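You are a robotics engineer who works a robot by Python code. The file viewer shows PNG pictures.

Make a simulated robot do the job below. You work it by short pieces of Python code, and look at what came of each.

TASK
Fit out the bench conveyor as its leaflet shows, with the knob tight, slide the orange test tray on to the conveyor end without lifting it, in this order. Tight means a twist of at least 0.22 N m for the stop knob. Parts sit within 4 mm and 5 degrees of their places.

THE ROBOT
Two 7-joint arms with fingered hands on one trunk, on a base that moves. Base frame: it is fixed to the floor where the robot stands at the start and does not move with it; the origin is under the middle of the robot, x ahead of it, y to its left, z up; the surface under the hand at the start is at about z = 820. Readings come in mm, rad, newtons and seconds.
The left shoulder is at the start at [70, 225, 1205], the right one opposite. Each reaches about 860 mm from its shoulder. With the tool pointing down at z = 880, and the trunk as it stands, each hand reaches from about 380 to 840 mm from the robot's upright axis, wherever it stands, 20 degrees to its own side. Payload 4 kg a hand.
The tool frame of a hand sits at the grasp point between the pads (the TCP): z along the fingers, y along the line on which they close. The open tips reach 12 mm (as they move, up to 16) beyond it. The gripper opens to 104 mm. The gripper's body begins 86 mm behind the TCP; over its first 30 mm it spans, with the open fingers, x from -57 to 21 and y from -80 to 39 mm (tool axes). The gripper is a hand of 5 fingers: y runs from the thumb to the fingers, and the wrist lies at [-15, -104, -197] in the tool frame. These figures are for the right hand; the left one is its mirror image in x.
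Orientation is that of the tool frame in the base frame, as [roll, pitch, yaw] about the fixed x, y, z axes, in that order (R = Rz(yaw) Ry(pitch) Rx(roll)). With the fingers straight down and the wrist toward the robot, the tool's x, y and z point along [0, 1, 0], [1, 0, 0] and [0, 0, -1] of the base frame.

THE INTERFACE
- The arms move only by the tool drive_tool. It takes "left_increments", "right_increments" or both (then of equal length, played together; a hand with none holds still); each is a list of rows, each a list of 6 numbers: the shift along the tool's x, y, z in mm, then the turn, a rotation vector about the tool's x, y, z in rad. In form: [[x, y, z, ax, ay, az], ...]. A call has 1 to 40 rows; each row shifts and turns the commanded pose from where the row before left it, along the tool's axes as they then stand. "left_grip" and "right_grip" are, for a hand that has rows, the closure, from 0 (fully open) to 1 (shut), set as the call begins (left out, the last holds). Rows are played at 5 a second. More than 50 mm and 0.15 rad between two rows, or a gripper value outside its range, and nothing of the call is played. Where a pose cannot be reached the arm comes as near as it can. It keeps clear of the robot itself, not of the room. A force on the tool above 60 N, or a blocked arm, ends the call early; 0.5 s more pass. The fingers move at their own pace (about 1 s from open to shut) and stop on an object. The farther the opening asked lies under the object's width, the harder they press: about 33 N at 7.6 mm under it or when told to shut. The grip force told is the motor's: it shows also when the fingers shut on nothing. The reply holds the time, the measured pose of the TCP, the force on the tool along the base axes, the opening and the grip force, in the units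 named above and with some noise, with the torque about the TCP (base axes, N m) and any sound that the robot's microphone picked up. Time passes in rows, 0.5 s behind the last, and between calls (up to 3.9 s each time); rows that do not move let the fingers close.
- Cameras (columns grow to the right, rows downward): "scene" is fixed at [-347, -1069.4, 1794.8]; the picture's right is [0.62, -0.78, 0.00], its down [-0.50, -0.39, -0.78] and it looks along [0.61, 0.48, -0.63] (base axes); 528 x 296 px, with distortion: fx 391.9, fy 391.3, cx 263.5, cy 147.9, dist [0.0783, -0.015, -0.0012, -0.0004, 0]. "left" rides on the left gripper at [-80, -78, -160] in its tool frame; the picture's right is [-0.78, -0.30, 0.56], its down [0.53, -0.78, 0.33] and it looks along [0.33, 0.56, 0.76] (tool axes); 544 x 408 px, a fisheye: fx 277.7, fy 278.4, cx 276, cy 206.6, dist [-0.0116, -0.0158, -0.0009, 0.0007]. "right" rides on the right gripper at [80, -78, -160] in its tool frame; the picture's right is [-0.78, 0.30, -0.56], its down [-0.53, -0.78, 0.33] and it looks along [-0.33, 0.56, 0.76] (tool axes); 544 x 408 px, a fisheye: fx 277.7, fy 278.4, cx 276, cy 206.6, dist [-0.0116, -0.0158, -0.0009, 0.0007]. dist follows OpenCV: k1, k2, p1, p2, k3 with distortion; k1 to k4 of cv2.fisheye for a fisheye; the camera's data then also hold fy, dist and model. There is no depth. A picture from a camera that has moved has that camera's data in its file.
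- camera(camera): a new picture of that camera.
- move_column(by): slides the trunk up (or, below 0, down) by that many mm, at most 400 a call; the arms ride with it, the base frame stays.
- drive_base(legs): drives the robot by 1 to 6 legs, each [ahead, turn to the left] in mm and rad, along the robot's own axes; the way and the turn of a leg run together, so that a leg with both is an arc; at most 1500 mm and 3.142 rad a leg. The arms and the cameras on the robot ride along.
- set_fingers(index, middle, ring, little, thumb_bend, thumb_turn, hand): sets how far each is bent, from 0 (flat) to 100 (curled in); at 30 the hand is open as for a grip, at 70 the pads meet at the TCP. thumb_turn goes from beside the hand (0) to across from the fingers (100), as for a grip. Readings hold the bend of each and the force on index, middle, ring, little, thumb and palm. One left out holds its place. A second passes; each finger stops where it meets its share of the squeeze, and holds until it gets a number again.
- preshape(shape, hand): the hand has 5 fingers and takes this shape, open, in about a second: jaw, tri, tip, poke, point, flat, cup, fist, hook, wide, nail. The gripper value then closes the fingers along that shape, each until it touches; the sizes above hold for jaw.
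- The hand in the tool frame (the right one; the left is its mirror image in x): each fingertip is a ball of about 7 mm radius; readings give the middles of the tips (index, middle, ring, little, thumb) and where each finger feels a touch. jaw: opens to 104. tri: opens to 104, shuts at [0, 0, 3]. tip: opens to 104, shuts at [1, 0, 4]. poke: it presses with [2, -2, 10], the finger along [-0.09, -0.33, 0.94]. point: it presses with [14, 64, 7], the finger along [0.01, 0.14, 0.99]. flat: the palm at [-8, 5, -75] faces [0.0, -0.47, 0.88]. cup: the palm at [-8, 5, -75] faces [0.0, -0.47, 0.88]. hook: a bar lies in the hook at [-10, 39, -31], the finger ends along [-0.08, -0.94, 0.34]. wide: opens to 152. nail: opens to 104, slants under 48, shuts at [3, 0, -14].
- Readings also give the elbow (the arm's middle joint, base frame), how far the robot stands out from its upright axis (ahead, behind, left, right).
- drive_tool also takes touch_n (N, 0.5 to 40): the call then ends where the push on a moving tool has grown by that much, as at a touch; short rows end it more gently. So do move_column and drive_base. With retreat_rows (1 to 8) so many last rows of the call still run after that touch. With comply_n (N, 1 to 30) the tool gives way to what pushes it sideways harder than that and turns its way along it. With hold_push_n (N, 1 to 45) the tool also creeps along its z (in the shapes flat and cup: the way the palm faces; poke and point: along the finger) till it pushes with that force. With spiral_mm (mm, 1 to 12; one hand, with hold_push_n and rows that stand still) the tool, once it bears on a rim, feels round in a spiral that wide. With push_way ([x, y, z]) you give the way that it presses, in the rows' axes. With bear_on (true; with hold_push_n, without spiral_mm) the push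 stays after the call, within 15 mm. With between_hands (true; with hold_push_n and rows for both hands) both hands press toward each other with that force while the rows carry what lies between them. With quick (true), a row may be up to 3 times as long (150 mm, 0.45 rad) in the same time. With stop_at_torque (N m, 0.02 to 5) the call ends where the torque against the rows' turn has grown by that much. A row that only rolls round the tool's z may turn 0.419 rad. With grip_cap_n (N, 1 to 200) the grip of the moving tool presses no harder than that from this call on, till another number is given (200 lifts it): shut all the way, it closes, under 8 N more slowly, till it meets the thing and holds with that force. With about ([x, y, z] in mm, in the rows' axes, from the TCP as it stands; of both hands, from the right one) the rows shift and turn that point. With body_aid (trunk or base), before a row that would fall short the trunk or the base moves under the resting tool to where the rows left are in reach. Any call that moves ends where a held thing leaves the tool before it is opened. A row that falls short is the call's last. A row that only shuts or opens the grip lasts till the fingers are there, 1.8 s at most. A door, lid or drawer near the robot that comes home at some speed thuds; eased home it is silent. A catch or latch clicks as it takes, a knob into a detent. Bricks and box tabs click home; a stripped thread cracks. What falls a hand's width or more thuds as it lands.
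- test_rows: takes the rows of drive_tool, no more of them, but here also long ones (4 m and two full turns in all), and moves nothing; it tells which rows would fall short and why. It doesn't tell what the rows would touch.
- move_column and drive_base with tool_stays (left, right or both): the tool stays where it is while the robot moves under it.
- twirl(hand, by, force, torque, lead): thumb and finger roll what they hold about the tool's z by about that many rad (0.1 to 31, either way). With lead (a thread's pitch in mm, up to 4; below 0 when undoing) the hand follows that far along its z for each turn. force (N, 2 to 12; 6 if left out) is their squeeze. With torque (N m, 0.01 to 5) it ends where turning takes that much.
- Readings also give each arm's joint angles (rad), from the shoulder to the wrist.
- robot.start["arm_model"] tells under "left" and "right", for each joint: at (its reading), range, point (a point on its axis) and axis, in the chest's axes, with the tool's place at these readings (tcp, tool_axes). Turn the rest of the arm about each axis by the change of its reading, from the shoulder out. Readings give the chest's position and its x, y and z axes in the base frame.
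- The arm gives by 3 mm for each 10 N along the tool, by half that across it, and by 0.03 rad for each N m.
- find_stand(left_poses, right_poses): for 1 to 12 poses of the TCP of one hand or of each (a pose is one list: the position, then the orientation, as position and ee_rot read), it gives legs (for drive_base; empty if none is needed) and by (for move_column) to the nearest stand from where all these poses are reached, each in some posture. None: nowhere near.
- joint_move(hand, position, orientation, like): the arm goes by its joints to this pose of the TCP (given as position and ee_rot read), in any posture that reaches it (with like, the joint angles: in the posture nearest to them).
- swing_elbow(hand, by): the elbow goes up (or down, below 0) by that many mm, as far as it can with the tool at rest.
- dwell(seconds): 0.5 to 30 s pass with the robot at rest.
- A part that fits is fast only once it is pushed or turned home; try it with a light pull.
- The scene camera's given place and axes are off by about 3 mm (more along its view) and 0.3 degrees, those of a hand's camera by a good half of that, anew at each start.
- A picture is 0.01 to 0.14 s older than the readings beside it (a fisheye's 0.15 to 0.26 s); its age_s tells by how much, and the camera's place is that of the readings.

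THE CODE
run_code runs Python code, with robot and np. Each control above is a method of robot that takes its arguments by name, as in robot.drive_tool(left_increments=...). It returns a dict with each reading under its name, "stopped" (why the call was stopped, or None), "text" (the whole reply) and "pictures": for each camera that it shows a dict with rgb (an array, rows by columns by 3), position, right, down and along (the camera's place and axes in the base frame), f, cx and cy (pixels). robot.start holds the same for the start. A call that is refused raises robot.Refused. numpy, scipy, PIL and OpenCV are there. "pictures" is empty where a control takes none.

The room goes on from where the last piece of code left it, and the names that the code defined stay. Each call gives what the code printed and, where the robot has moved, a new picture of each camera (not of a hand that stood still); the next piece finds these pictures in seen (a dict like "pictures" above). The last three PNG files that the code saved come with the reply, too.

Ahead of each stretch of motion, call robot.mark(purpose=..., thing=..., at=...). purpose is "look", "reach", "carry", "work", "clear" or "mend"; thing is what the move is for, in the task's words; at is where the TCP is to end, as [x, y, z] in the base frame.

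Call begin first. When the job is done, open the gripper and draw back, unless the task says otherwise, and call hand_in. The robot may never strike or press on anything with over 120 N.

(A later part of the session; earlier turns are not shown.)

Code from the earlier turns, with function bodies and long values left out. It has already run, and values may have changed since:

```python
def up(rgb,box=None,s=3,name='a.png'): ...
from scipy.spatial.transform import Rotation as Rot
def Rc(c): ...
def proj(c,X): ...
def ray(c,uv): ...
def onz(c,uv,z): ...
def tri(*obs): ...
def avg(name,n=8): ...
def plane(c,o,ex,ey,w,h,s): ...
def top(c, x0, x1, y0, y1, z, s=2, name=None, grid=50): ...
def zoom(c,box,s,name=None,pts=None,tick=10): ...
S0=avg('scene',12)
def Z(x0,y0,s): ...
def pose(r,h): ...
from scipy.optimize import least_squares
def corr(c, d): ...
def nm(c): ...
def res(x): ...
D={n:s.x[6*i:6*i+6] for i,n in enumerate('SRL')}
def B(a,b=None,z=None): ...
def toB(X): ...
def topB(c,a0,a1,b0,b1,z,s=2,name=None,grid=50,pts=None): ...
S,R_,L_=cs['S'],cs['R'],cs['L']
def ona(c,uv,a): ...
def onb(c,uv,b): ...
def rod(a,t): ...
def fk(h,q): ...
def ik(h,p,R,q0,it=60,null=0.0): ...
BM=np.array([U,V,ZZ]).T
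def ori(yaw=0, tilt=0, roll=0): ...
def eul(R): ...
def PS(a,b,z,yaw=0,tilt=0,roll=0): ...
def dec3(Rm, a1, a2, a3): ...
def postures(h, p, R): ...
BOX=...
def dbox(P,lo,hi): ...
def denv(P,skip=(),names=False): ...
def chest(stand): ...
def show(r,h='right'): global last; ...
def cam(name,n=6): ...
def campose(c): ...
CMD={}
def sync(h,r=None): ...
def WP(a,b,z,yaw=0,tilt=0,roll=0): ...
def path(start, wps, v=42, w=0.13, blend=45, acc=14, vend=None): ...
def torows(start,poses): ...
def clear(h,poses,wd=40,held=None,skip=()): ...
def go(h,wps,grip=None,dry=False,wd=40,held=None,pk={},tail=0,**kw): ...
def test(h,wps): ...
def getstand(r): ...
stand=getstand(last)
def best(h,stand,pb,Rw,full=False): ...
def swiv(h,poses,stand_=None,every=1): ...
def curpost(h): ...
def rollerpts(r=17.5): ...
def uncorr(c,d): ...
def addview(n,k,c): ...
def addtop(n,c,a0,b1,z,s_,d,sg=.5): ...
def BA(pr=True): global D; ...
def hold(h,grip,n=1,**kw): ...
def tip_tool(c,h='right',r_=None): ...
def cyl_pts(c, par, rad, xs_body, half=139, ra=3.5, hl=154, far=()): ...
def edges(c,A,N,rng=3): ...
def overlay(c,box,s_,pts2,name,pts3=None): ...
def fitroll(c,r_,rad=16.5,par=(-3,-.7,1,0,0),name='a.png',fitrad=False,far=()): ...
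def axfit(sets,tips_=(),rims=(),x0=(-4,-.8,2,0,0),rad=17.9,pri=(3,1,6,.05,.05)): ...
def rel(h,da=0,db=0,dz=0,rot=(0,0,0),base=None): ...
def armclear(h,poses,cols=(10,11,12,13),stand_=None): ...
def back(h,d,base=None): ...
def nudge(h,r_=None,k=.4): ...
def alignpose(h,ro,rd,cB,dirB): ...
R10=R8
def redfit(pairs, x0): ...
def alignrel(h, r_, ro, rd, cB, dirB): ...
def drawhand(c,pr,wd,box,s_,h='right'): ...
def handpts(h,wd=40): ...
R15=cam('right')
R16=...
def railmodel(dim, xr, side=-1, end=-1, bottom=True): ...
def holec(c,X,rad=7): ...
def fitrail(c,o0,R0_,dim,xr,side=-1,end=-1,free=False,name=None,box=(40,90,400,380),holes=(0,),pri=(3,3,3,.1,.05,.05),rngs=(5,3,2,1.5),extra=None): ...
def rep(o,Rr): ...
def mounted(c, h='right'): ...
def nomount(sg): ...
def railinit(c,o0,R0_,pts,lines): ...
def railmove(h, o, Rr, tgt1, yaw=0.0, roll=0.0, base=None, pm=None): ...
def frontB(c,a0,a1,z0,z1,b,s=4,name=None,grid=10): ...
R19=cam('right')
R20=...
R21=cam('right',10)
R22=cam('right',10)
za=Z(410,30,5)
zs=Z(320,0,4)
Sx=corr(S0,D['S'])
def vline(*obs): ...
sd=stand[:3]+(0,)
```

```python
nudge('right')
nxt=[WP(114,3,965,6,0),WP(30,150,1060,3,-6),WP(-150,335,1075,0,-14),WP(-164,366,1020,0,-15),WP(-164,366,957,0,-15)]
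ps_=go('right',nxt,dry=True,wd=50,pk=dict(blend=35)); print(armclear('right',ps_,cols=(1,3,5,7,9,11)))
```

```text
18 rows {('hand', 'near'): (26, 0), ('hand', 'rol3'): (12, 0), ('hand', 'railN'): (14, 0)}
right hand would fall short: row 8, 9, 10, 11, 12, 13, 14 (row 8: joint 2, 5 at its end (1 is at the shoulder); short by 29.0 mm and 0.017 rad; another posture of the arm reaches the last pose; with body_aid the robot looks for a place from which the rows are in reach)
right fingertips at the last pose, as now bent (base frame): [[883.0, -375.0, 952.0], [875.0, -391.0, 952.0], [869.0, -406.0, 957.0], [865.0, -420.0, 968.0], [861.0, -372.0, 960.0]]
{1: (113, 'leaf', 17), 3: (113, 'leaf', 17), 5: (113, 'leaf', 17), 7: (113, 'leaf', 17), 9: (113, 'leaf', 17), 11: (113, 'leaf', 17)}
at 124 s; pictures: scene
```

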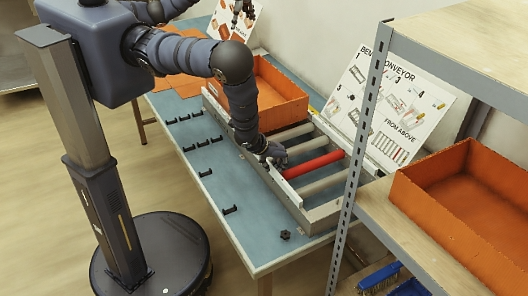

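```python
cands={'a':[WP(114,3,960,6,0),WP(70,230,1000,5,-6),WP(-60,290,1050,3,-12),WP(-160,355,1045,0,-15),WP(-164,366,1010,0,-15),WP(-164,366,957,0,-15)],
'b':[WP(114,3,960,6,0),WP(70,230,1000,35,-6),WP(-60,290,1050,25,-12),WP(-160,355,1045,3,-15),WP(-164,366,1010,0,-15),WP(-164,366,957,0,-15)],
'c':[WP(114,3,960,6,0),WP(70,230,1000,-15,-6),WP(-60,290,1050,-10,-12),WP(-160,355,1045,0,-15),WP(-164,366,1010,0,-15),WP(-164,366,957,0,-15)]}
for k,w in cands.items():
    print(k); ps_=go('right',w,dry=True,wd=50,pk=dict(blend=35))
swiv('right',path(CMD['right'],cands['a'],blend=35),every=2)
```

```text
a
18 rows {('hand', 'near'): (26, 0), ('hand', 'rol3'): (12, 0), ('hand', 'railN'): (14, 0), ('hand', 'leaf'): (19, 12)}
right hand would fall short: row 15, 16, 17, 18 (row 15: joint 1, 2 at its end (1 is at the shoulder); short by 19.0 mm and 0.0 rad; another posture of the arm reaches the last pose; with body_aid the robot looks for a place from which the rows are in reach)
right fingertips at the last pose, as now bent (base frame): [[883.0, -375.0, 952.0], [875.0, -391.0, 952.0], [869.0, -406.0, 958.0], [865.0, -420.0, 969.0], [861.0, -372.0, 960.0]]
b
18 rows {('hand', 'near'): (26, 0), ('hand', 'rol3'): (12, 0), ('hand', 'railN'): (14, 0), ('hand', 'leaf'): (20, 12)}
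every row is in reach
right fingertips at the last pose, as now bent (base frame): [[883.0, -375.0, 952.0], [875.0, -391.0, 952.0], [869.0, -406.0, 957.0], [865.0, -420.0, 968.0], [861.0, -372.0, 960.0]]
c
18 rows {('hand', 'near'): (26, 0), ('hand', 'rol3'): (12, 0), ('hand', 'railN'): (14, 0), ('hand', 'leaf'): (22, 12)}
right hand would fall short: row 8, 9, 10, 11, 12, 13 (row 8: joint 2, 5 at its end (1 is at the shoulder); short by 9.0 mm and 0.017 rad; another posture of the arm reaches the last pose; with body_aid the robot looks for a place from which the rows are in reach)
right fingertips at the last pose, as now bent (base frame): [[883.0, -375.0, 952.0], [875.0, -391.0, 952.0], [869.0, -406.0, 957.0], [865.0, -420.0, 968.0], [861.0, -372.0, 960.0]]
 0 [115.   1. 918.] 328  0|###+..-++-.......................-+# 1|-+####+++-.......................-.. 2|+...........--+###++-....--+#++++++# 3|-.........-+######++------++#+++--..
 2 [109.  28. 964.] 312  0|+++-.-++++--.....................--+ 1|.+++++++++--.....................--. 2|+-........--..-++++--....-++++++++++ 3|.-........-++++++++---.---+++++++--.
 4 [ 94. 107. 978.] 354  0|++-.-#####++-......................- 1|-.########+++-.....................- 2|++-.......++-...-+-.....-+#######+++ 3|-.-.......+######++-----++#######+++
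 6 [ 78. 187. 992.] 413  0|-+.######-.......................... 1|--#######-.......................... 2|-........##++-..---....-+#######++-- 3|-........########+++++++########++--
 8 [  35.  246. 1014.] 454  0|.-+#####............................ 1|.-+#####............................ 2|........####++-..-....-++++++###++-. 3|........#########++++++#+++++###++-.
10 [ -36.  279. 1041.] 478  0|..-++#+-............................ 1|..-++#+-............................ 2|.......+#####++-.....-++++--+++#+-.. 3|.......+#######+++++++++++--+++#+-..
12 [-106.  320. 1048.] 523  0|...---.............................. 1|...---.............................. 2|......+#######++-...-++++-----+++-.. 3|......+#########+++++##++-----+++-..
14 [-162.  361. 1022.] 578  2|.....+########+-......--++++++++-... 3|.....+#################+++++++++-...
16 [-164.  366.  965.] 591  2|....-+########+-......--++++++++-... 3|....-+#################+++++++++-...
17 [-164.  366.  957.] 593  2|....-+########+-......---+++++++-... 3|....-+#################+++++++++-...
at 124 s; pictures: scene
```

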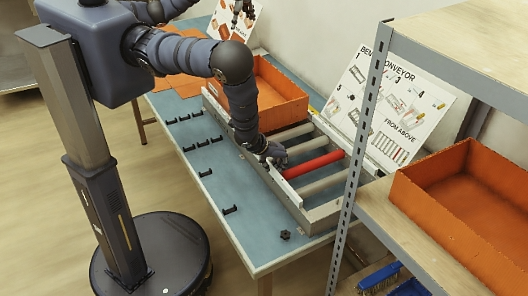

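```python
robot.mark(purpose='clear',thing='second side rail',at=B(114,3,960).tolist())
r=hold('right',0.5,1); nudge('right')
robot.mark(purpose='reach',thing='yellow stop',at=B(-164,366,840.5).tolist())
r=go('right',cands['b'],pk=dict(blend=35)); curpost('right'); nudge('right')
el=toB(r['right_elbow'])
if not r['stopped'] and el[2]>1180:
    r=robot.move_column(by=-70); show(r); show(r,'left')
    CMD['right']=rel('right',0,0,-70); CMD['left']=pose(r,'left'); stand=getstand(r); print(stand)
    r=robot.dwell(seconds=0.6); nudge('right'); show(r)
    R23=cam('right')
    topB(R23,-260,-40,290,430,851,6,'a.png',grid=20);
```

```text
t 125.5 stop None right B [1.149e+02 6.000e-01 9.086e+02] y [-0.116  0.993  0.003] z [-0.017  0.001 -1.   ] F [0.2 0.9 0.2] M [ 0.02 -0.04 -0.01] w 50.6 g 0.0 q [0.415, 1.946, -1.651, 2.189, 2.471, 0.487, -0.714] elb [ 234. -178. 1395.]
    ["right joints allow a turn about the tool's z of: [0.349, -0.175]"]
    tips [[6.2, 32.3, 3.9], [-11.0, 32.7, 4.3], [-27.7, 33.0, 0.0], [-41.8, 36.2, -11.6], [-0.4, -34.1, 3.1]] ff [0.0, 0.0, 0.0, 0.0, 0.1, 0.0]
t 131.2 stop None right B [-165.   363.6  956.4] y [-0.003  0.965 -0.261] z [ 0.001 -0.261 -0.965] F [-0.   0.1 -0.1] M [0.   0.02 0.01] w 50.6 g 0.1 q [0.974, 0.531, -0.599, 0.918, 0.611, -1.353, 0.475] elb [ -22.   32. 1153.]
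    ["right joints allow a turn about the tool's z of: [0.873, -0.873]"]
    off [-1.  -2.4 -0.6] [-0.1  -0.    0.21]
branch 3 col 13.5 score 1.327530907547196
at 131 s; pictures: scene, right
```

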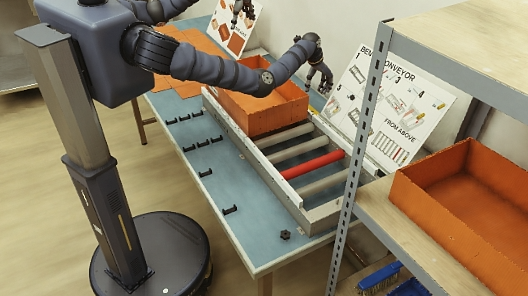

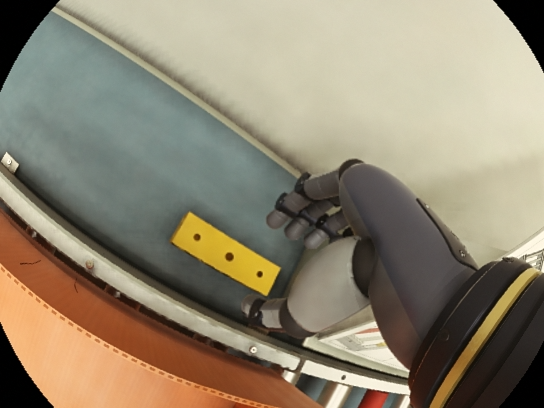

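```python
sd=stand[:3]+(30,)
for sd_ in (sd,stand[:3]+(60,)):
    print(armclear('right',[WP(-164,366,840,0,-15)],cols=(7,9,11,12,13,14,15),stand_=sd_), best('right',sd_,(-164,366,840),ori(0,-15))[3])
sc_,Q,El,d=best('right',stand,toB(CMD['right'][0]),CMD['right'][1],True); print([(i/2,El[216+i].round().tolist()) for i in (14,18,22,27)])
R23=cam('right')
topB(R23,-260,-40,290,430,851,6,'a.png',grid=20); print(toB(R23['position']))
```

```text
{7: (23, 'tray', 0), 9: (23, 'tray', 0), 11: (18, 'tray', 0), 12: (16, 'tray', 0), 13: (14, 'tray', 0), 14: (12, 'tray', 0), 15: (3, 'tray', 0)} 605.4120773059664
{7: (23, 'tray', 0), 9: (23, 'tray', 0), 11: (21, 'tray', 0), 12: (19, 'tray', 0), 13: (18, 'tray', 0), 14: (16, 'tray', 0), 15: (15, 'tray', 0)} 614.8802395419402
[(7.0, [1.0, 64.0, 1278.0]), (9.0, [9.0, 56.0, 1237.0]), (11.0, [3.0, 46.0, 1196.0]), (13.5, [-24.0, 32.0, 1152.0])]
[-246.02462148  333.3943994  1132.10416066]
at 131 s; pictures: a.png
```

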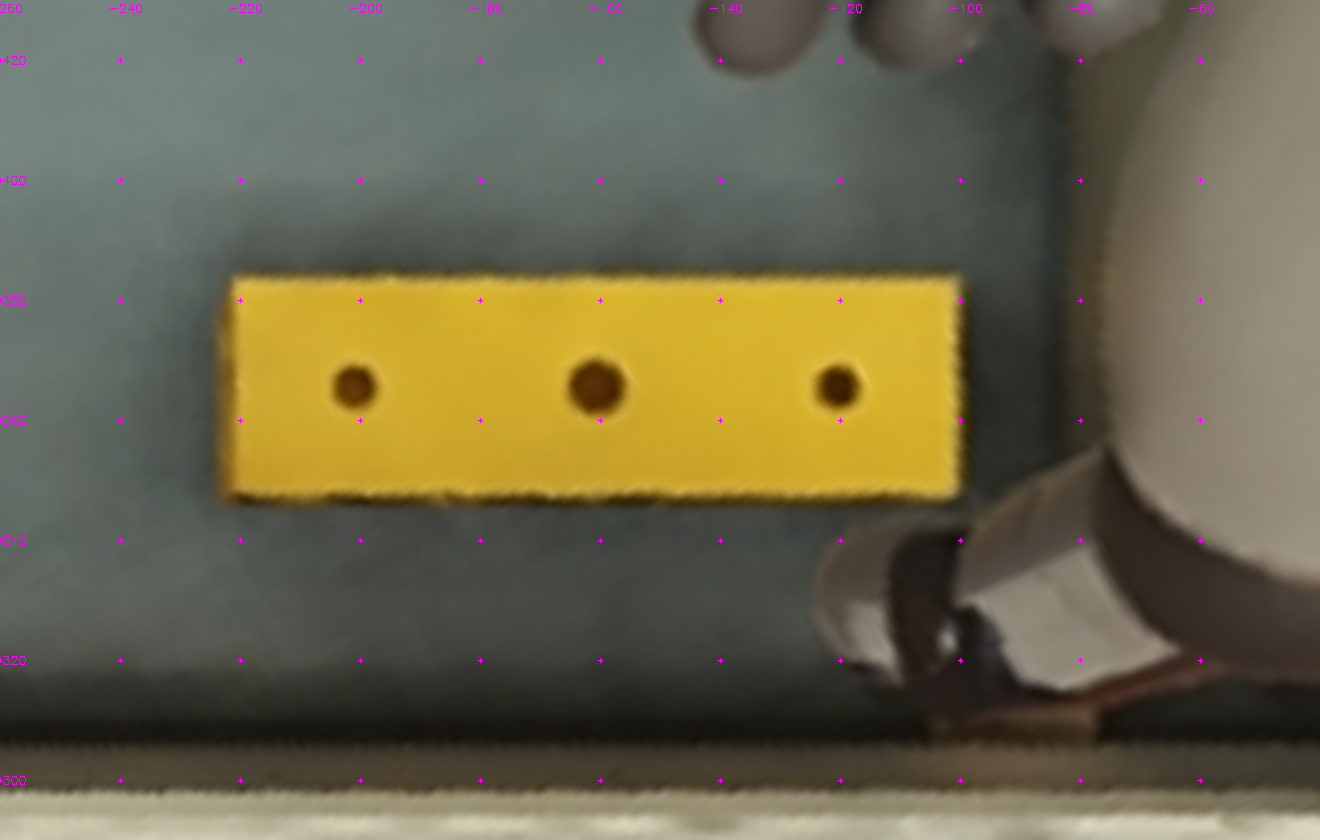

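```python
r=robot.move_column(by=-40); show(r)
CMD['right']=rel('right',0,0,-40); CMD['left']=pose(r,'left'); stand=getstand(r); nudge('right'); print(stand)
dn=[WP(-165,365.7,885,1,-15),WP(-165,365.7,841.5,2,-15)]
t_=robot.test_rows(right_increments=torows(CMD['right'],path(CMD['right'],dn,v=12,acc=8,blend=10)))['text']; print(t_)
if 'every row' in t_:
    r=go('right',dn,touch_n=6,pk=dict(v=12,acc=8,blend=10)); curpost('right')
    if not r['stopped']:
        nudge('right'); r=hold('right',1.0,2); nudge('right')
R24=cam('right'); zoom(R24,(140,160,380,360),5.5,'a.png');
```

```text
t 132.3 stop None right B [-163.7  363.8  918.5] y [ 0.002  0.966 -0.259] z [ 0.002 -0.259 -0.966] F [ 0.3  0.7 -0.3] M [-0.01 -0.01  0.02] w 50.6 g 0.0 q [0.977, 0.538, -0.614, 0.927, 0.618, -1.353, 0.492] elb [ -18.   34. 1111.]
(np.float64(-253.51503617837162), np.float64(-407.87184559180963), np.float64(22.43190476740047), np.float64(56.40000000000009))
every row is in reach
right fingertips at the last pose, as now bent (base frame): [[903.0, -382.0, 830.0], [898.0, -398.0, 830.0], [892.0, -414.0, 833.0], [893.0, -429.0, 845.0], [841.0, -365.0, 848.0]]
t 135.8 stop None right B [-164.4  364.3  842.9] y [-0.03   0.964 -0.262] z [ 0.011 -0.262 -0.965] F [ 0.   0.  -0.6] M [0.05 0.   0.  ] w 50.6 g 0.0 q [0.934, 0.466, -0.62, 0.728, 0.607, -1.154, 0.405] elb [ -41.   29. 1095.]
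    ["right joints allow a turn about the tool's z of: [0.698, -0.524]"]
    off [ 0.6 -1.4  1.4] [-0.21 -0.18 -0.19]
branch 3 col 13.5 score 0.4338564416318718
t 137.6 stop None right B [-165.2  365.3  842.7] y [-0.03   0.965 -0.261] z [ 0.009 -0.26  -0.965] F [-0.1  0.1  0.8] M [ 0.05 -0.01  0.01] w 27.7 g 32.8 q [0.932, 0.468, -0.62, 0.731, 0.607, -1.154, 0.407] elb [ -41.   29. 1095.]
    ["right joints allow a turn about the tool's z of: [0.698, -0.524]"]
    tips [[7.1, 22.5, 4.3], [-10.9, 21.2, 3.9], [-26.6, 20.0, 1.1], [-41.7, 18.2, -13.1], [0.2, -24.3, 2.0]] ff [17.9, 7.4, 4.1, 0.1, 30.0, 0.0]
at 138 s; pictures: scene, right, left, a.png
```

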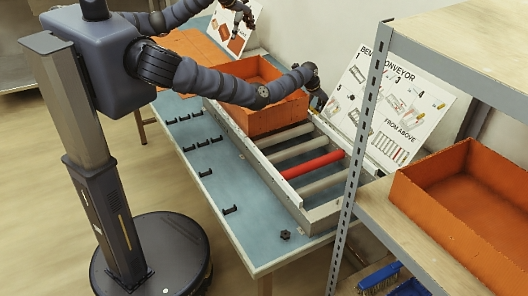

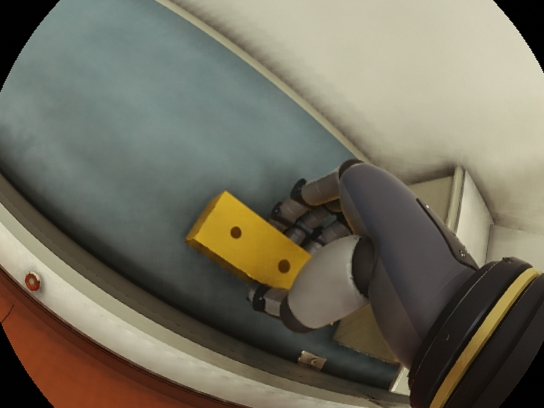

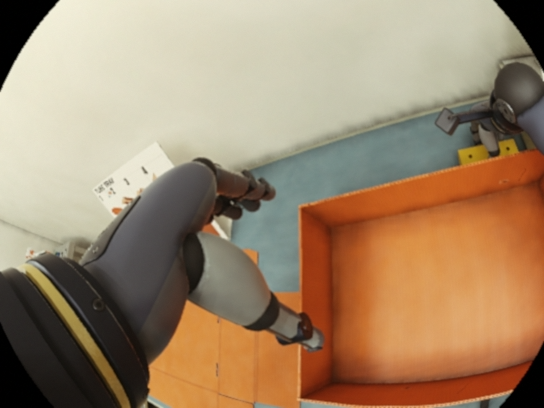

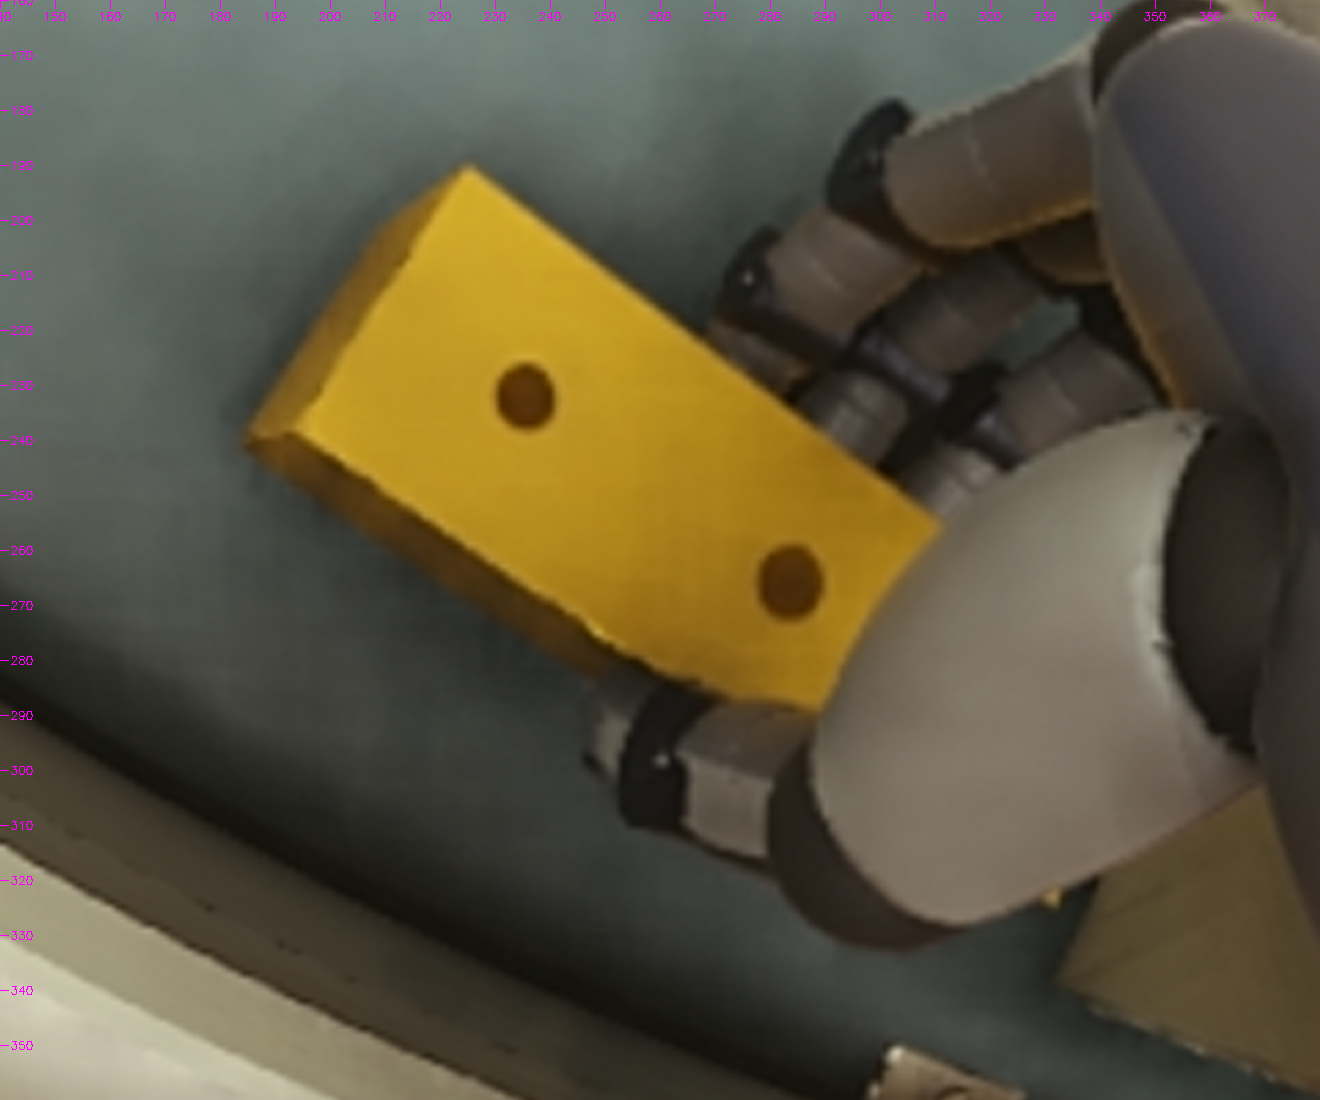

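```python
BD=np.array([36.,32.,120.])
def blockmodel(dim,bot=(1,1)):
    w,hh,L=dim; A=[];N=[];Tn=[]
    def add(p,n,t): A.append(p);N.append(n);Tn.append(t)
    for x in np.linspace(-54,5,10): add((x,w/2,0),(0,1,0),(1,0,0))
    for x in np.linspace(-54,-18,7): add((x,-w/2,0),(0,-1,0),(1,0,0))
    for y in np.linspace(-13,13,6): add((-L/2,y,0),(-1,0,0),(0,1,0))
    if bot[0]:
        for x in np.linspace(-52,-15,7): add((x,-w/2,-hh),(0,-1,0),(1,0,0))
    if bot[1]:
        for y in np.linspace(-13,13,6): add((-L/2,y,-hh),(-1,0,0),(0,1,0))
    return np.array(A,float),np.array(N,float),np.array(Tn,float)
def fitblock(c,o0,R0_,free=False,name=None,rngs=(3,2,1.5),pri=(3,3,3,.2,.1,.1),bot=(1,1),box=(140,160,380,360),holeuv=None):
    x=np.concatenate([np.zeros(6),BD]); x0=x.copy()
    def tf(x):
        Rr=R0_@Rot.from_rotvec(x[3:6]).as_matrix(); return o0+R0_@x[:3]+(R0_-Rr)@[0,0,-14],Rr
    for rng in rngs:
        o,Rr=tf(x); A,N,Tn=blockmodel(x[6:],bot); e,n,g=edges(c,o+A@Rr.T,N@Rr.T,rng); u=proj(c,o+A@Rr.T)
        t=proj(c,o+(A+Tn*.5)@Rr.T)-u; t/=np.linalg.norm(t,axis=1)[:,None]; n=np.stack([-t[:,1],t[:,0]],1); wt=np.clip(g/12,0,1)
        hc=[holec(c,o+Rr@[hx,0,0],9) for hx in (-40,0)]
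        def f(x):
            o,Rr=tf(x); A,_,_=blockmodel(x[6:],bot); r_=[wt*((proj(c,o+A@Rr.T)-e)*n).sum(1)/.35]
            for hx,q in zip((-40,0),hc): r_.append((proj(c,o+Rr@[hx,0,0])-q)/.25)
            return np.concatenate(r_+[(x-x0)/(list(pri)+([1,2,1] if free else [.01]*3))])
        s=least_squares(f,x,loss='cauchy',x_scale=[1,1,1,.01,.01,.01,1,1,1]); x=s.x
    o,Rr=tf(x); print('fit',x[:3].round(1),np.degrees(x[3:6]).round(2),x[6:].round(2),'cost',round(s.cost,1),'sd',np.sqrt(np.diag(np.linalg.inv(s.jac.T@s.jac)))[:6].round(3))
    print('  holes at bottom',[toB(o+Rr@[hx,0,-BD[1]]).round(1).tolist() for hx in (-40,0,40)],'up',(BM.T@Rr)[:,2].round(3))
    if name: overlay(c,box,5.5,np.vstack([proj(c,o+blockmodel(x[6:],bot)[0]@Rr.T)]+[proj(c,o+Rr@[hx,0,0]) for hx in (-40,0)]),name,np.vstack([e]+hc))
    return o,Rr,x[6:]
def pnp(c,o0,R0_,pts,piv=(0,0,-14)):
    def tf(x):
        Rr=R0_@Rot.from_rotvec(x[3:6]).as_matrix(); return o0+R0_@x[:3]+(R0_-Rr)@np.array(piv),Rr
    f=lambda x:np.concatenate([(proj(c,tf(x)[0]+tf(x)[1]@np.array(X))-uv)/.6 for X,uv in pts]+[x/[3,3,3,.3,.15,.15]])
    s=least_squares(f,np.zeros(6),x_scale=[1,1,1,.01,.01,.01]); print('init',s.x[:3].round(1),np.degrees(s.x[3:]).round(1),s.fun.round(1)); return tf(s.x)
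zq=Z(140,160,5.5)
o,Rr=pnp(R24,B(-161,365.5,852.5),BM,[((-60,18,0),zq(470,164)),((-60,-18,0),zq(294,430)),((-60,-18,-32),zq(243,442)),((-60,18,-32),zq(392,216)),((-40,0,0),zq(526,397)),((0,0,0),zq(790,582))])
o,Rr,bd=fitblock(R24,o,Rr,free=True,name='a.png')
pm,Rm=mounted(R24); blkT=(Rm.T@(o-pm),Rm.T@Rr); print(blkT[0].round(1),blkT[1].round(3))
```

```text
init [ 1.1 -1.3  2.8] [-2.5  0.2 -1.8] [-0.2  0.3  0.2 -0.1 -0.1 -0.1  0.1 -0.1  0.2  0.1 -0.2 -0.2  0.4 -0.4
  0.9 -0.1  0.  -0.2]
fit [-0.3 -0.5  0.7] [-0.91  0.19 -0.03] [ 35.93  32.5  120.06] cost 2.8 sd [0.429 0.345 1.018 0.009 0.008 0.004]
  holes at bottom [[-200.4, 364.0, 824.3], [-160.4, 362.7, 824.0], [-120.4, 361.4, 823.7]] up [0.008 0.06  0.998]
[ -4.8  -5.2 -11. ] [[-0.998 -0.066 -0.012]
 [-0.062  0.977 -0.202]
 [ 0.025 -0.201 -0.979]]
at 138 s; pictures: a.png
```

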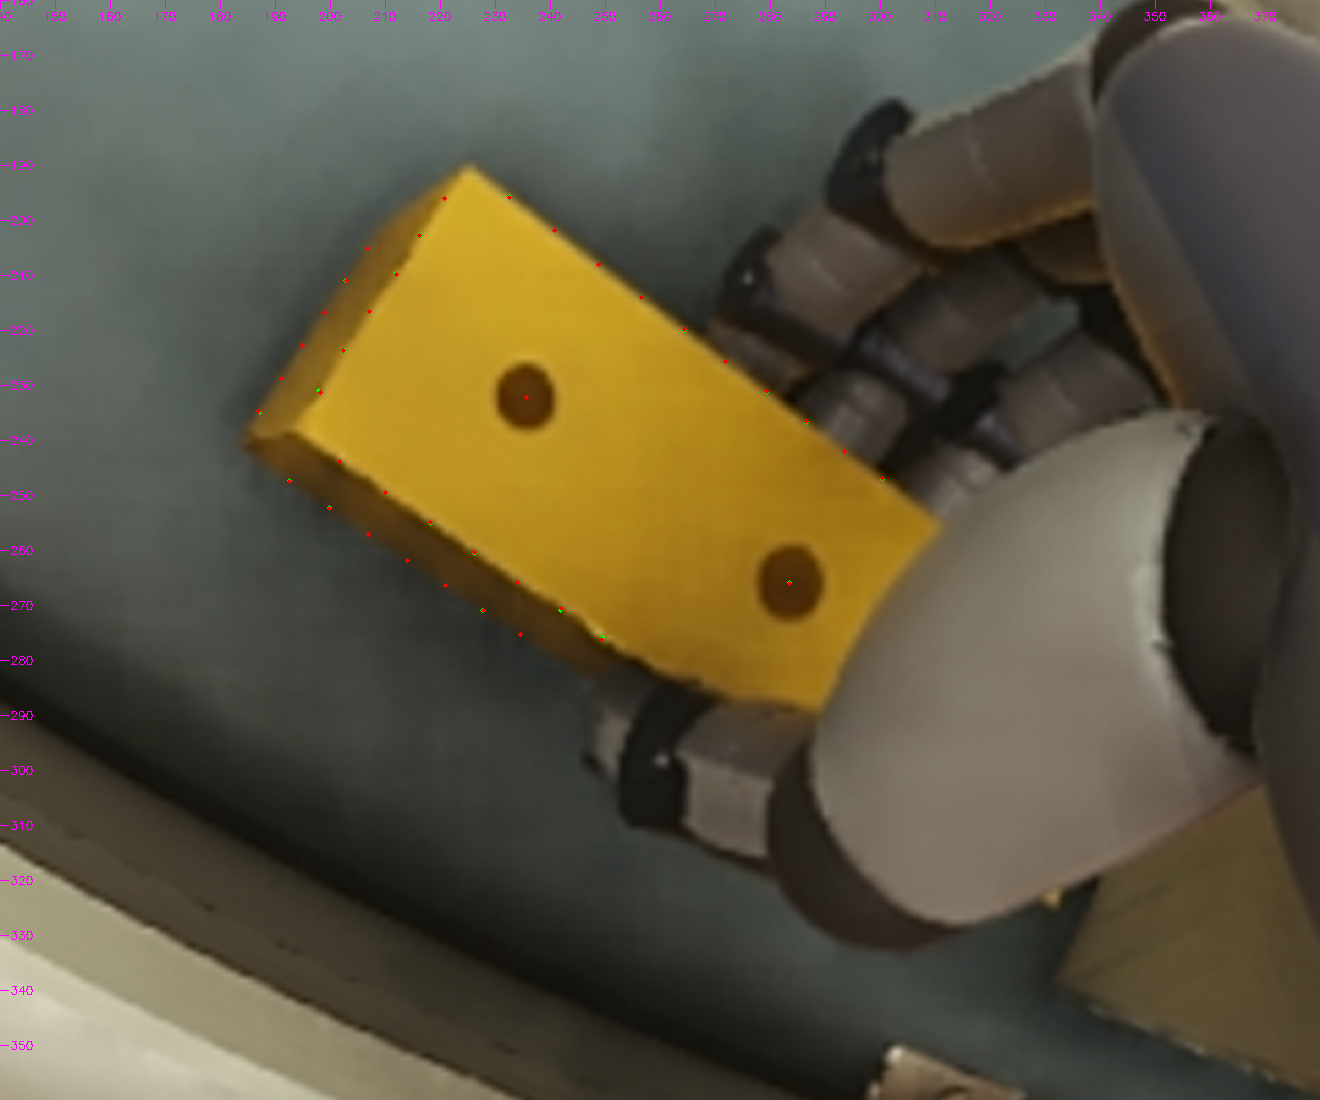

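```python
BD=np.array([36.,32.3,120.]); del BOX['stud']
def blockmove(h,o,Rr,tgt,pm,yaw=-90,base=None):
    Rt_=BM@Rot.from_euler('z',yaw,degrees=True).as_matrix(); dR=Rt_@Rr.T
    hb=o+Rr@[0,0,-BD[1]]; p1=B(*tgt)+dR@(pm-hb); p0,R0_=base or CMD[h]
    return (p0+p1-pm,dR@R0_)
hp=np.array([list(blkT[0]+blkT[1]@[x,y,z])+[4] for x in np.linspace(-56,56,6) for y in (-14,14) for z in (-4,-28)])
carry=[WP(-165,364,930,2,-14),WP(-160,350,1050,2,-12),WP(-40,265,1060,-8,-10),WP(220,170,1020,-60,-6),WP(334,151,1000,-86,-5),WP(340,151,972,-86,-5)]
ps_=go('right',carry,dry=True,wd=33,held=hp,pk=dict(v=38,acc=8,vend=8,blend=35)); print(armclear('right',ps_,cols=(5,7,9,11,13,14)))
print(robot.test_rows(right_increments=torows(CMD['right'],ps_+[WP(338,151,940,-86,-5),WP(338,151,908,-86,-5)]))['text'])
```

```text
25 rows {('hand', 'table'): (10, 0), ('hand', 'far'): (27, 1), ('hand', 'fixF'): (24, 1), ('hand', 'tray'): (16, 0), ('hand', 'post'): (16, 24), ('hand', 'shelf'): (13, 24), ('held', 'table'): (6, 0), ('held', 'leafside'): (29, 4)}
every row is in reach
right fingertips at the last pose, as now bent (base frame): [[482.0, -785.0, 966.0], [465.0, -779.0, 966.0], [450.0, -772.0, 969.0], [436.0, -767.0, 982.0], [491.0, -739.0, 972.0]]
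{5: (30, 'tray', 0), 7: (30, 'tray', 0), 9: (30, 'tray', 0), 11: (28, 'tray', 0), 13: (24, 'tray', 0), 14: (22, 'tray', 0)}
every row is in reach
right fingertips at the last pose, as now bent (base frame): [[483.0, -783.0, 902.0], [466.0, -777.0, 902.0], [451.0, -770.0, 905.0], [437.0, -765.0, 918.0], [492.0, -738.0, 908.0]]
at 138 s; pictures: scene
```

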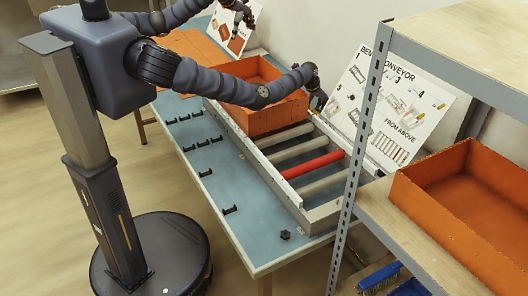

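```python
robot.mark(purpose='carry',thing='yellow stop',at=B(338,151,910).tolist())
carry[-2]=WP(330,151,1000,-86,-5); carry[-1]=WP(337,151,972,-86,-5)
r=go('right',carry,tail=3,pk=dict(v=38,acc=8,vend=8,blend=35)); curpost('right'); print(r['right_fingertips'],r['right_finger forces']); nudge('right')
R25=cam('right',10); pm,Rm=mounted(R25); S25=cam('scene')
zoom(R25,(140,160,380,360),5.5,'a.png')
topB(R25,200,400,-30,320,890,3.4,'b.png',grid=20,pts=[(338.2,146.5),(338.2,106.5),(338.2,186.5)]); print(toB(R25['position']))
```

```text
t 143.5 stop None right B [338.4 151.8 969.6] y [ 0.993  0.074 -0.086] z [-0.087 -0.001 -0.996] F [-0.3 -0.6 -1.4] M [ 0.01 -0.03  0.01] w 25.3 g 33.4 q [-0.314, 1.072, 0.696, 1.419, 0.483, -1.686, 1.328] elb [ 215. -172. 1116.]
    ["right joints allow a turn about the tool's z of: [1.222, -2.269]"]
    off [ 1.4  0.8 -2.4] [ 0.29 -0.02  0.26]
branch 3 col 12.0 score 1.1339143905851483
[[7.2, 21.2, 4.1], [-10.8, 20.3, 4.4], [-26.7, 20.4, 0.6], [-42.8, 17.8, -11.9], [-1.1, -24.2, 1.7]] [17.7, 7.5, 4.7, 1.3, 31.1, 0.0]
[ 269.27752122  226.32487302 1136.53219507]
at 144 s; pictures: scene, right, a.png, b.png
```

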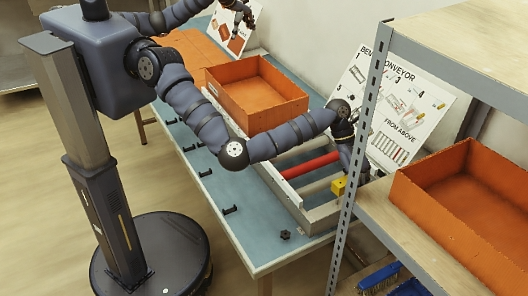

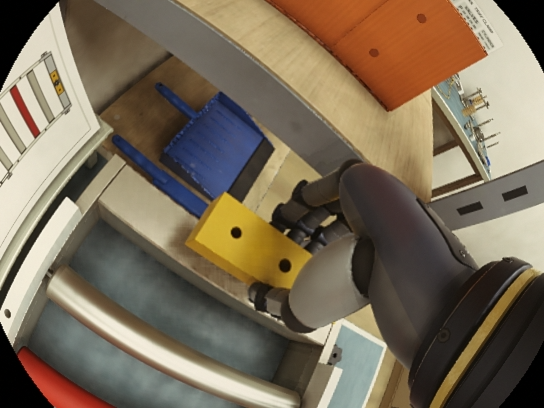

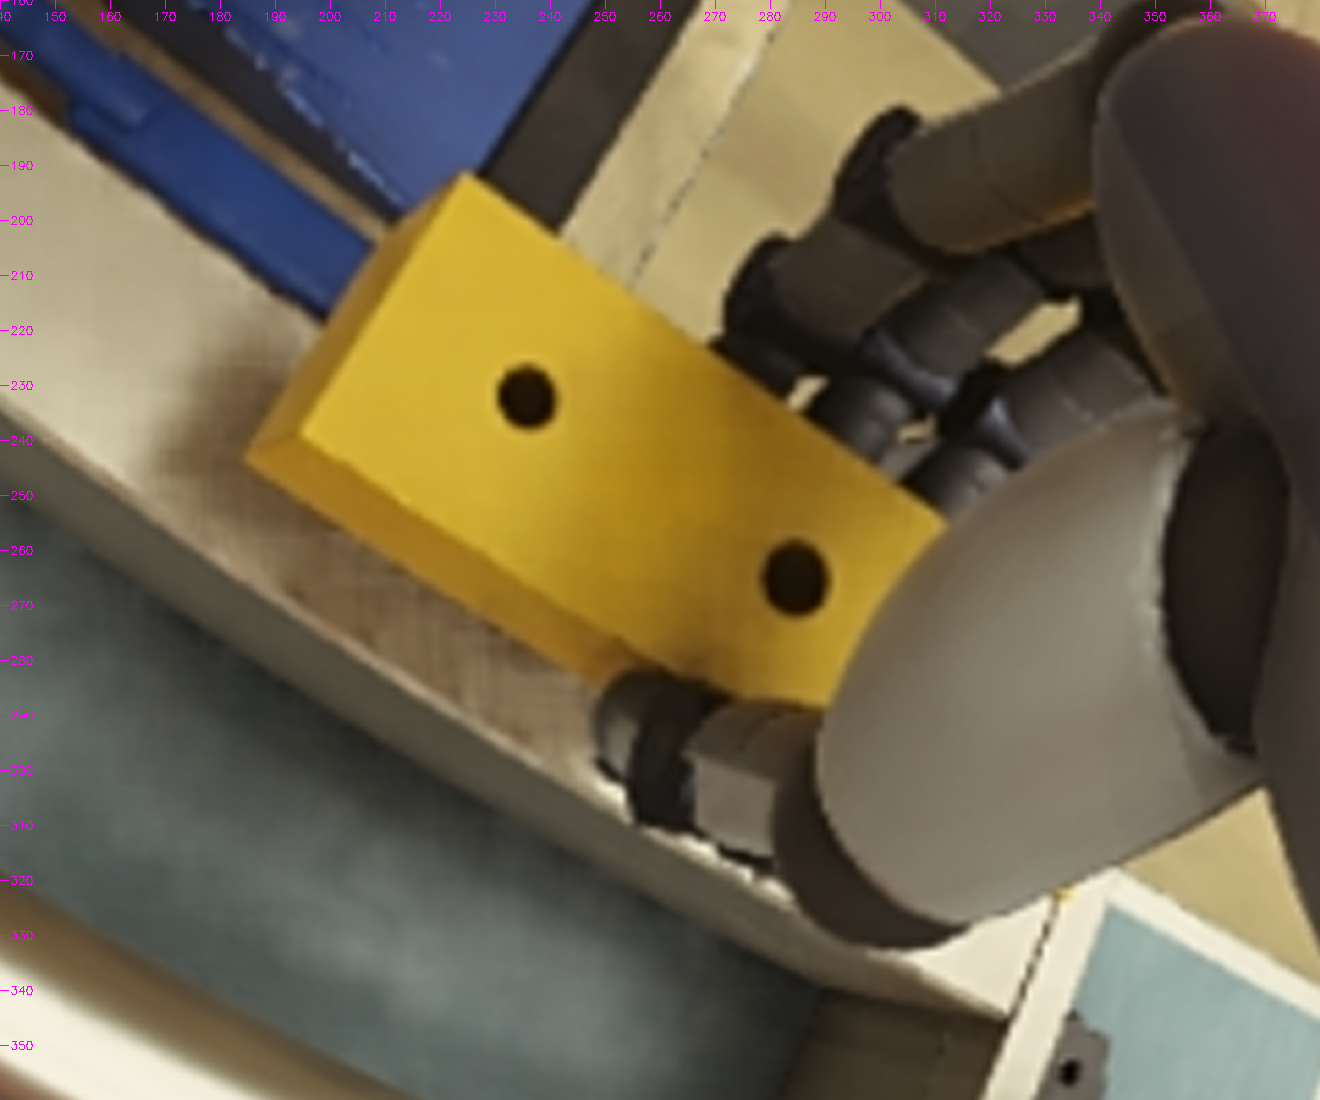

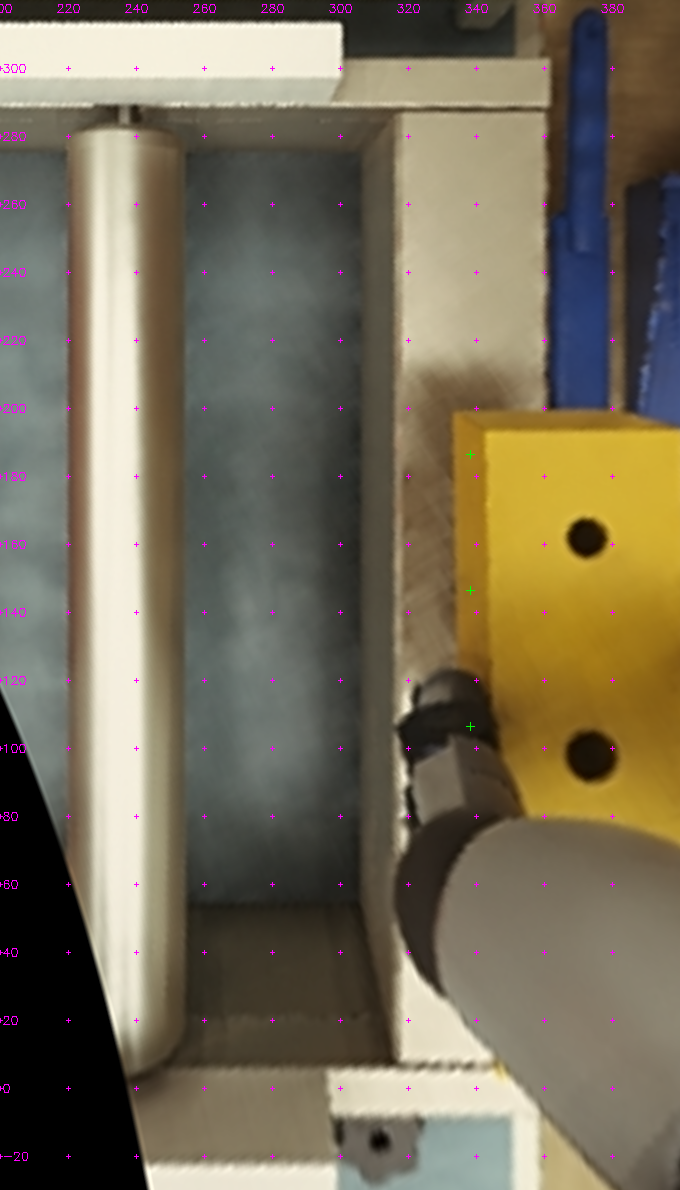

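```python
o,Rr,_=fitblock(R25,pm+Rm@blkT[0],Rm@blkT[1],name='a.png',rngs=(4,3,2,1.5)); blkT=(Rm.T@(o-pm),Rm.T@Rr)
w1=blockmove('right',o,Rr,(337.3,147.4,941),pm); print(toB(w1[0]).round(1),(BM.T@w1[1]).round(3)); print(clear('right',[w1,rel('right',0,0,-25,base=w1),rel('right',0,0,-51,base=w1)],33))
```

```text
fit [ 0.8  0.3 -0.5] [-2.59 -1.    0.67] [ 36.   32.3 120. ] cost 2.0 sd [0.099 0.171 0.412 0.005 0.004 0.003]
  holes at bottom [[336.3, 186.0, 949.7], [337.0, 146.0, 949.5], [337.8, 106.0, 949.3]] up [-0.068 -0.006  0.998]
[339.4 152.8 962.4] [[-0.052  0.987 -0.155]
 [ 0.999  0.051 -0.007]
 [ 0.001 -0.155 -0.988]]
{('hand', 'post'): (15, 0), ('hand', 'shelf'): (12, 0), ('hand', 'end'): (6, 2)}
at 144 s; pictures: a.png
```

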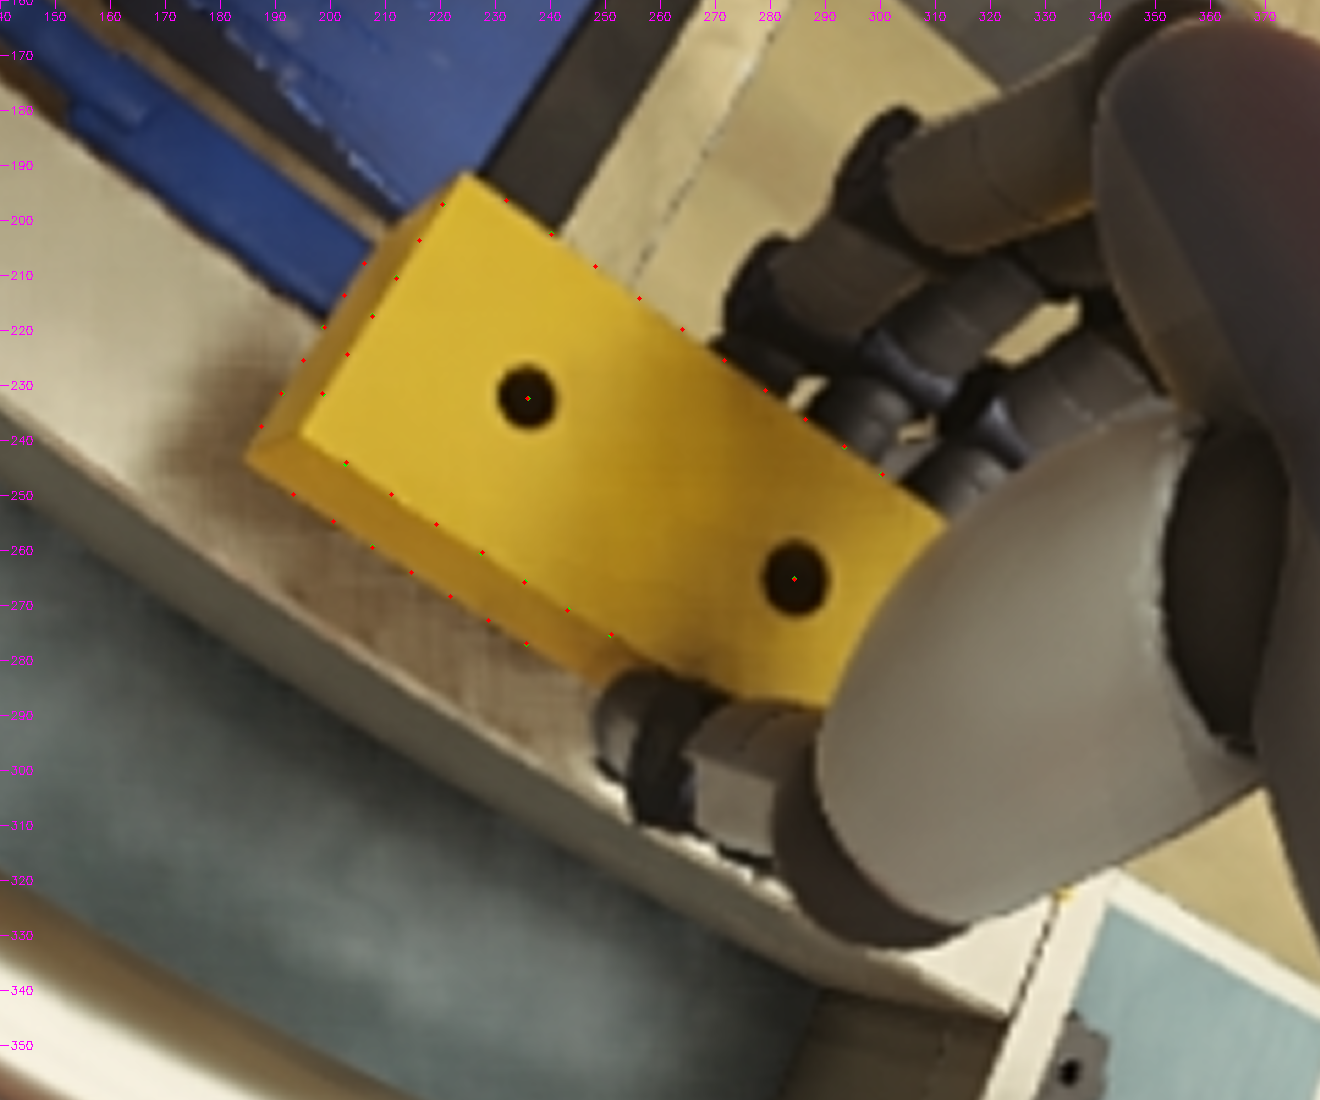

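```python
import inspect
print(w1, CMD['right'], blkT)
c=cam('right',4); zoom(c,(0,0,544,408),2,'r.png')
```

```text
(array([ 483.59921672, -761.66146941,  962.39377651]), array([[ 0.94293605, -0.32880331,  0.05253564],
       [-0.33297211, -0.931636  ,  0.14554701],
       [ 0.00108776, -0.15473443, -0.9879555 ]])) (array([ 482.89693175, -759.41660573,  971.04      ]), array([[ 0.94930934, -0.3129838 ,  0.02920459],
       [-0.31433703, -0.9457755 ,  0.08185923],
       [ 0.00200037, -0.08688982, -0.99621592]])) (array([ -5.47098137,  -4.21856256, -10.65508166]), array([[-0.99855853, -0.05362257,  0.0023414 ],
       [-0.05332898,  0.98626558, -0.15632088],
       [ 0.00607309, -0.15622041, -0.98770355]]))
at 144 s; pictures: r.png
```

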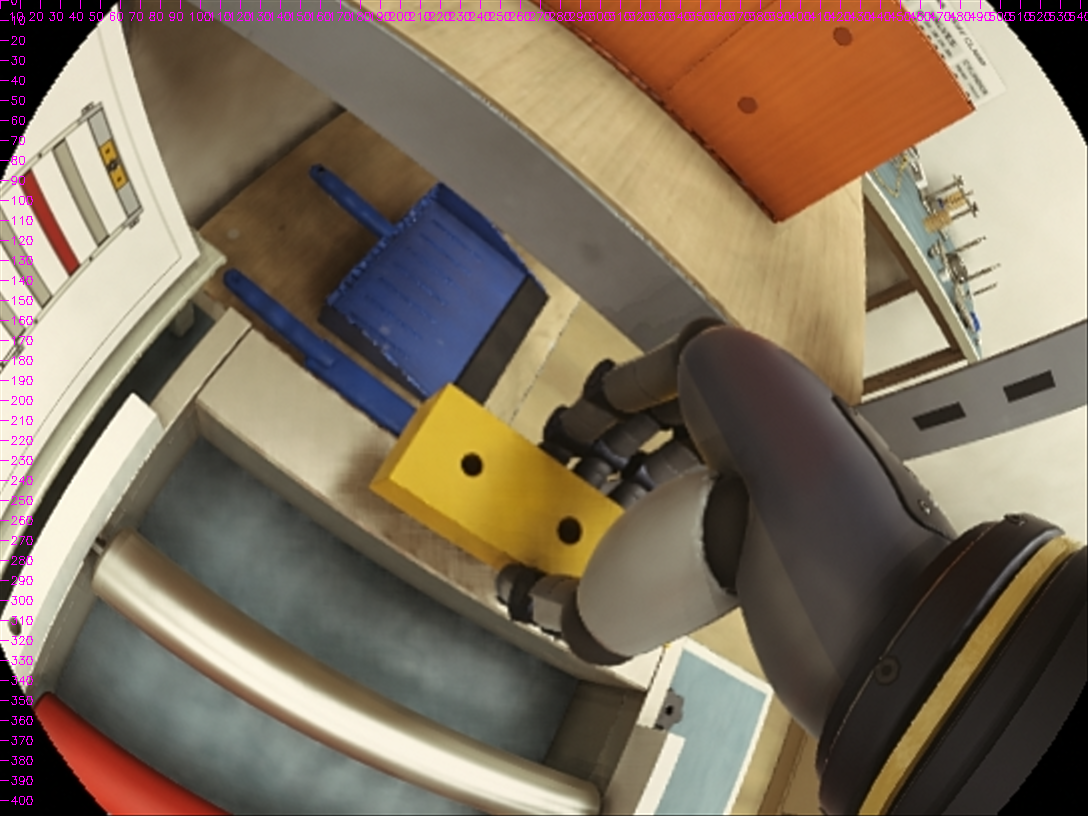

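```python
w2=rel('right',0,0,-54,base=w1)
robot.mark(purpose='carry',thing='yellow stop',at=w2[0].tolist())
r=go('right',[w1,w2],touch_n=5,pk=dict(v=4,w=0.025,acc=3,blend=0))
print(r['text'])
c=cam('right',4); pm,Rm=mounted(c,'right')
o,Rr,_=fitblock(c,pm+Rm@blkT[0],Rm@blkT[1],name='fit.png')
zoom(c,(0,0,544,408),2,'r.png')
```

```text
t 147.8 stop stopped in row 18 (right hand): the force on the tool changed by as much as was asked; the commanded pose now lies on the row's line, as far along as the tool got right B [339.  153.  911.3] y [ 0.987  0.052 -0.152] z [-0.152 -0.005 -0.988] F [-0.  -1.2  1. ] M [-0.    0.03  0.01] w 25.1 g 32.7 q [-0.255, 1.028, 0.597, 1.292, 0.501, -1.569, 1.339] elb [ 206. -171. 1100.]
    ["right joints allow a turn about the tool's z of: [1.047, -2.094]", "stopped in row 18 (right hand): the force on the tool changed by as much as was asked; the commanded pose now lies on the row's line, as far along as the tool got"]
time: 147.8
left_position: [777.9, -86.7, 1151.2]
left_ee_rot: [3.141, 0.0, 1.571]
left_force: [0.3, 0.7, -0.2]
left_moment: [-0.01, 0.0, 0.01]
left_width: 103.8
left_grasp_force: 0.1
left_shape: jaw
left_bend: [30.0, 30.0, 30.0, 30.0, 30.0, 97.0]
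left_finger forces: [0.0, 0.0, 0.1, 0.0, 0.0, 0.0]
left_fingertips: [[-5.6, 58.8, 2.7], [11.1, 58.9, 3.2], [28.5, 59.4, -0.3], [43.2, 56.8, -19.1], [0.5, -58.2, 2.3]]
left_joint angles: [1.278, -0.117, -0.887, 1.403, 0.433, -1.883, 0.958]
left_elbow: [576.1, 172.0, 1180.1]
right_position: [483.9, -761.4, 911.3]
right_ee_rot: [-2.989, -0.003, -0.339]
right_force: [-1.1, 0.5, 1.0]
right_moment: [0.03, -0.01, 0.01]
right_width: 25.1
right_grasp_force: 32.7
right_shape: jaw
right_bend: [59.0, 59.0, 61.0, 64.0, 55.0, 100.0]
right_finger forces: [19.2, 6.8, 3.8, 1.9, 31.6, 0.0]
right_fingertips: [[7.5, 20.4, 4.0], [-10.8, 20.3, 4.4], [-26.7, 20.4, 0.6], [-41.8, 17.0, -12.2], [-0.1, -23.7, 3.2]]
right_touch: [[8.1, 17.6, 4.2], [-11.1, 17.0, 4.8], [-27.0, 14.8, 1.1], [-41.2, 12.5, -12.4], [-0.1, -19.4, 2.3]]
right_joint angles: [-0.255, 1.028, 0.597, 1.292, 0.501, -1.569, 1.339]
right_elbow: [235.1, -514.9, 1099.5]
right joints allow a turn about the tool's z of: [1.047, -2.094]
trunk travel left (down, up): [-756.0, 184.0]
robot x, y, heading: [190.3, -2.3, 0.001]
stands out: [663.0, 270.0, 308.0, 821.0]
chest position: [190.9, 0.3, 1260.6]
chest axes: [[1.0, 0.0001, 0.0002], [-0.0001, 1.0, 0.0], [-0.0002, 0.0, 1.0]]
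stopped in row 18 (right hand): the force on the tool changed by as much as was asked; the commanded pose now lies on the row's line, as far along as the tool got
fit [-0.9 -0.3 -0.3] [0.17 0.88 0.85] [ 36.   32.3 120. ] cost 7.3 sd [0.097 0.211 0.51  0.005 0.004 0.004]
  holes at bottom [[337.1, 188.7, 892.9], [337.6, 148.7, 892.3], [338.2, 108.7, 891.7]] up [-0.008 -0.016  1.   ]
at 148 s; pictures: scene, right, fit.png, r.png
```

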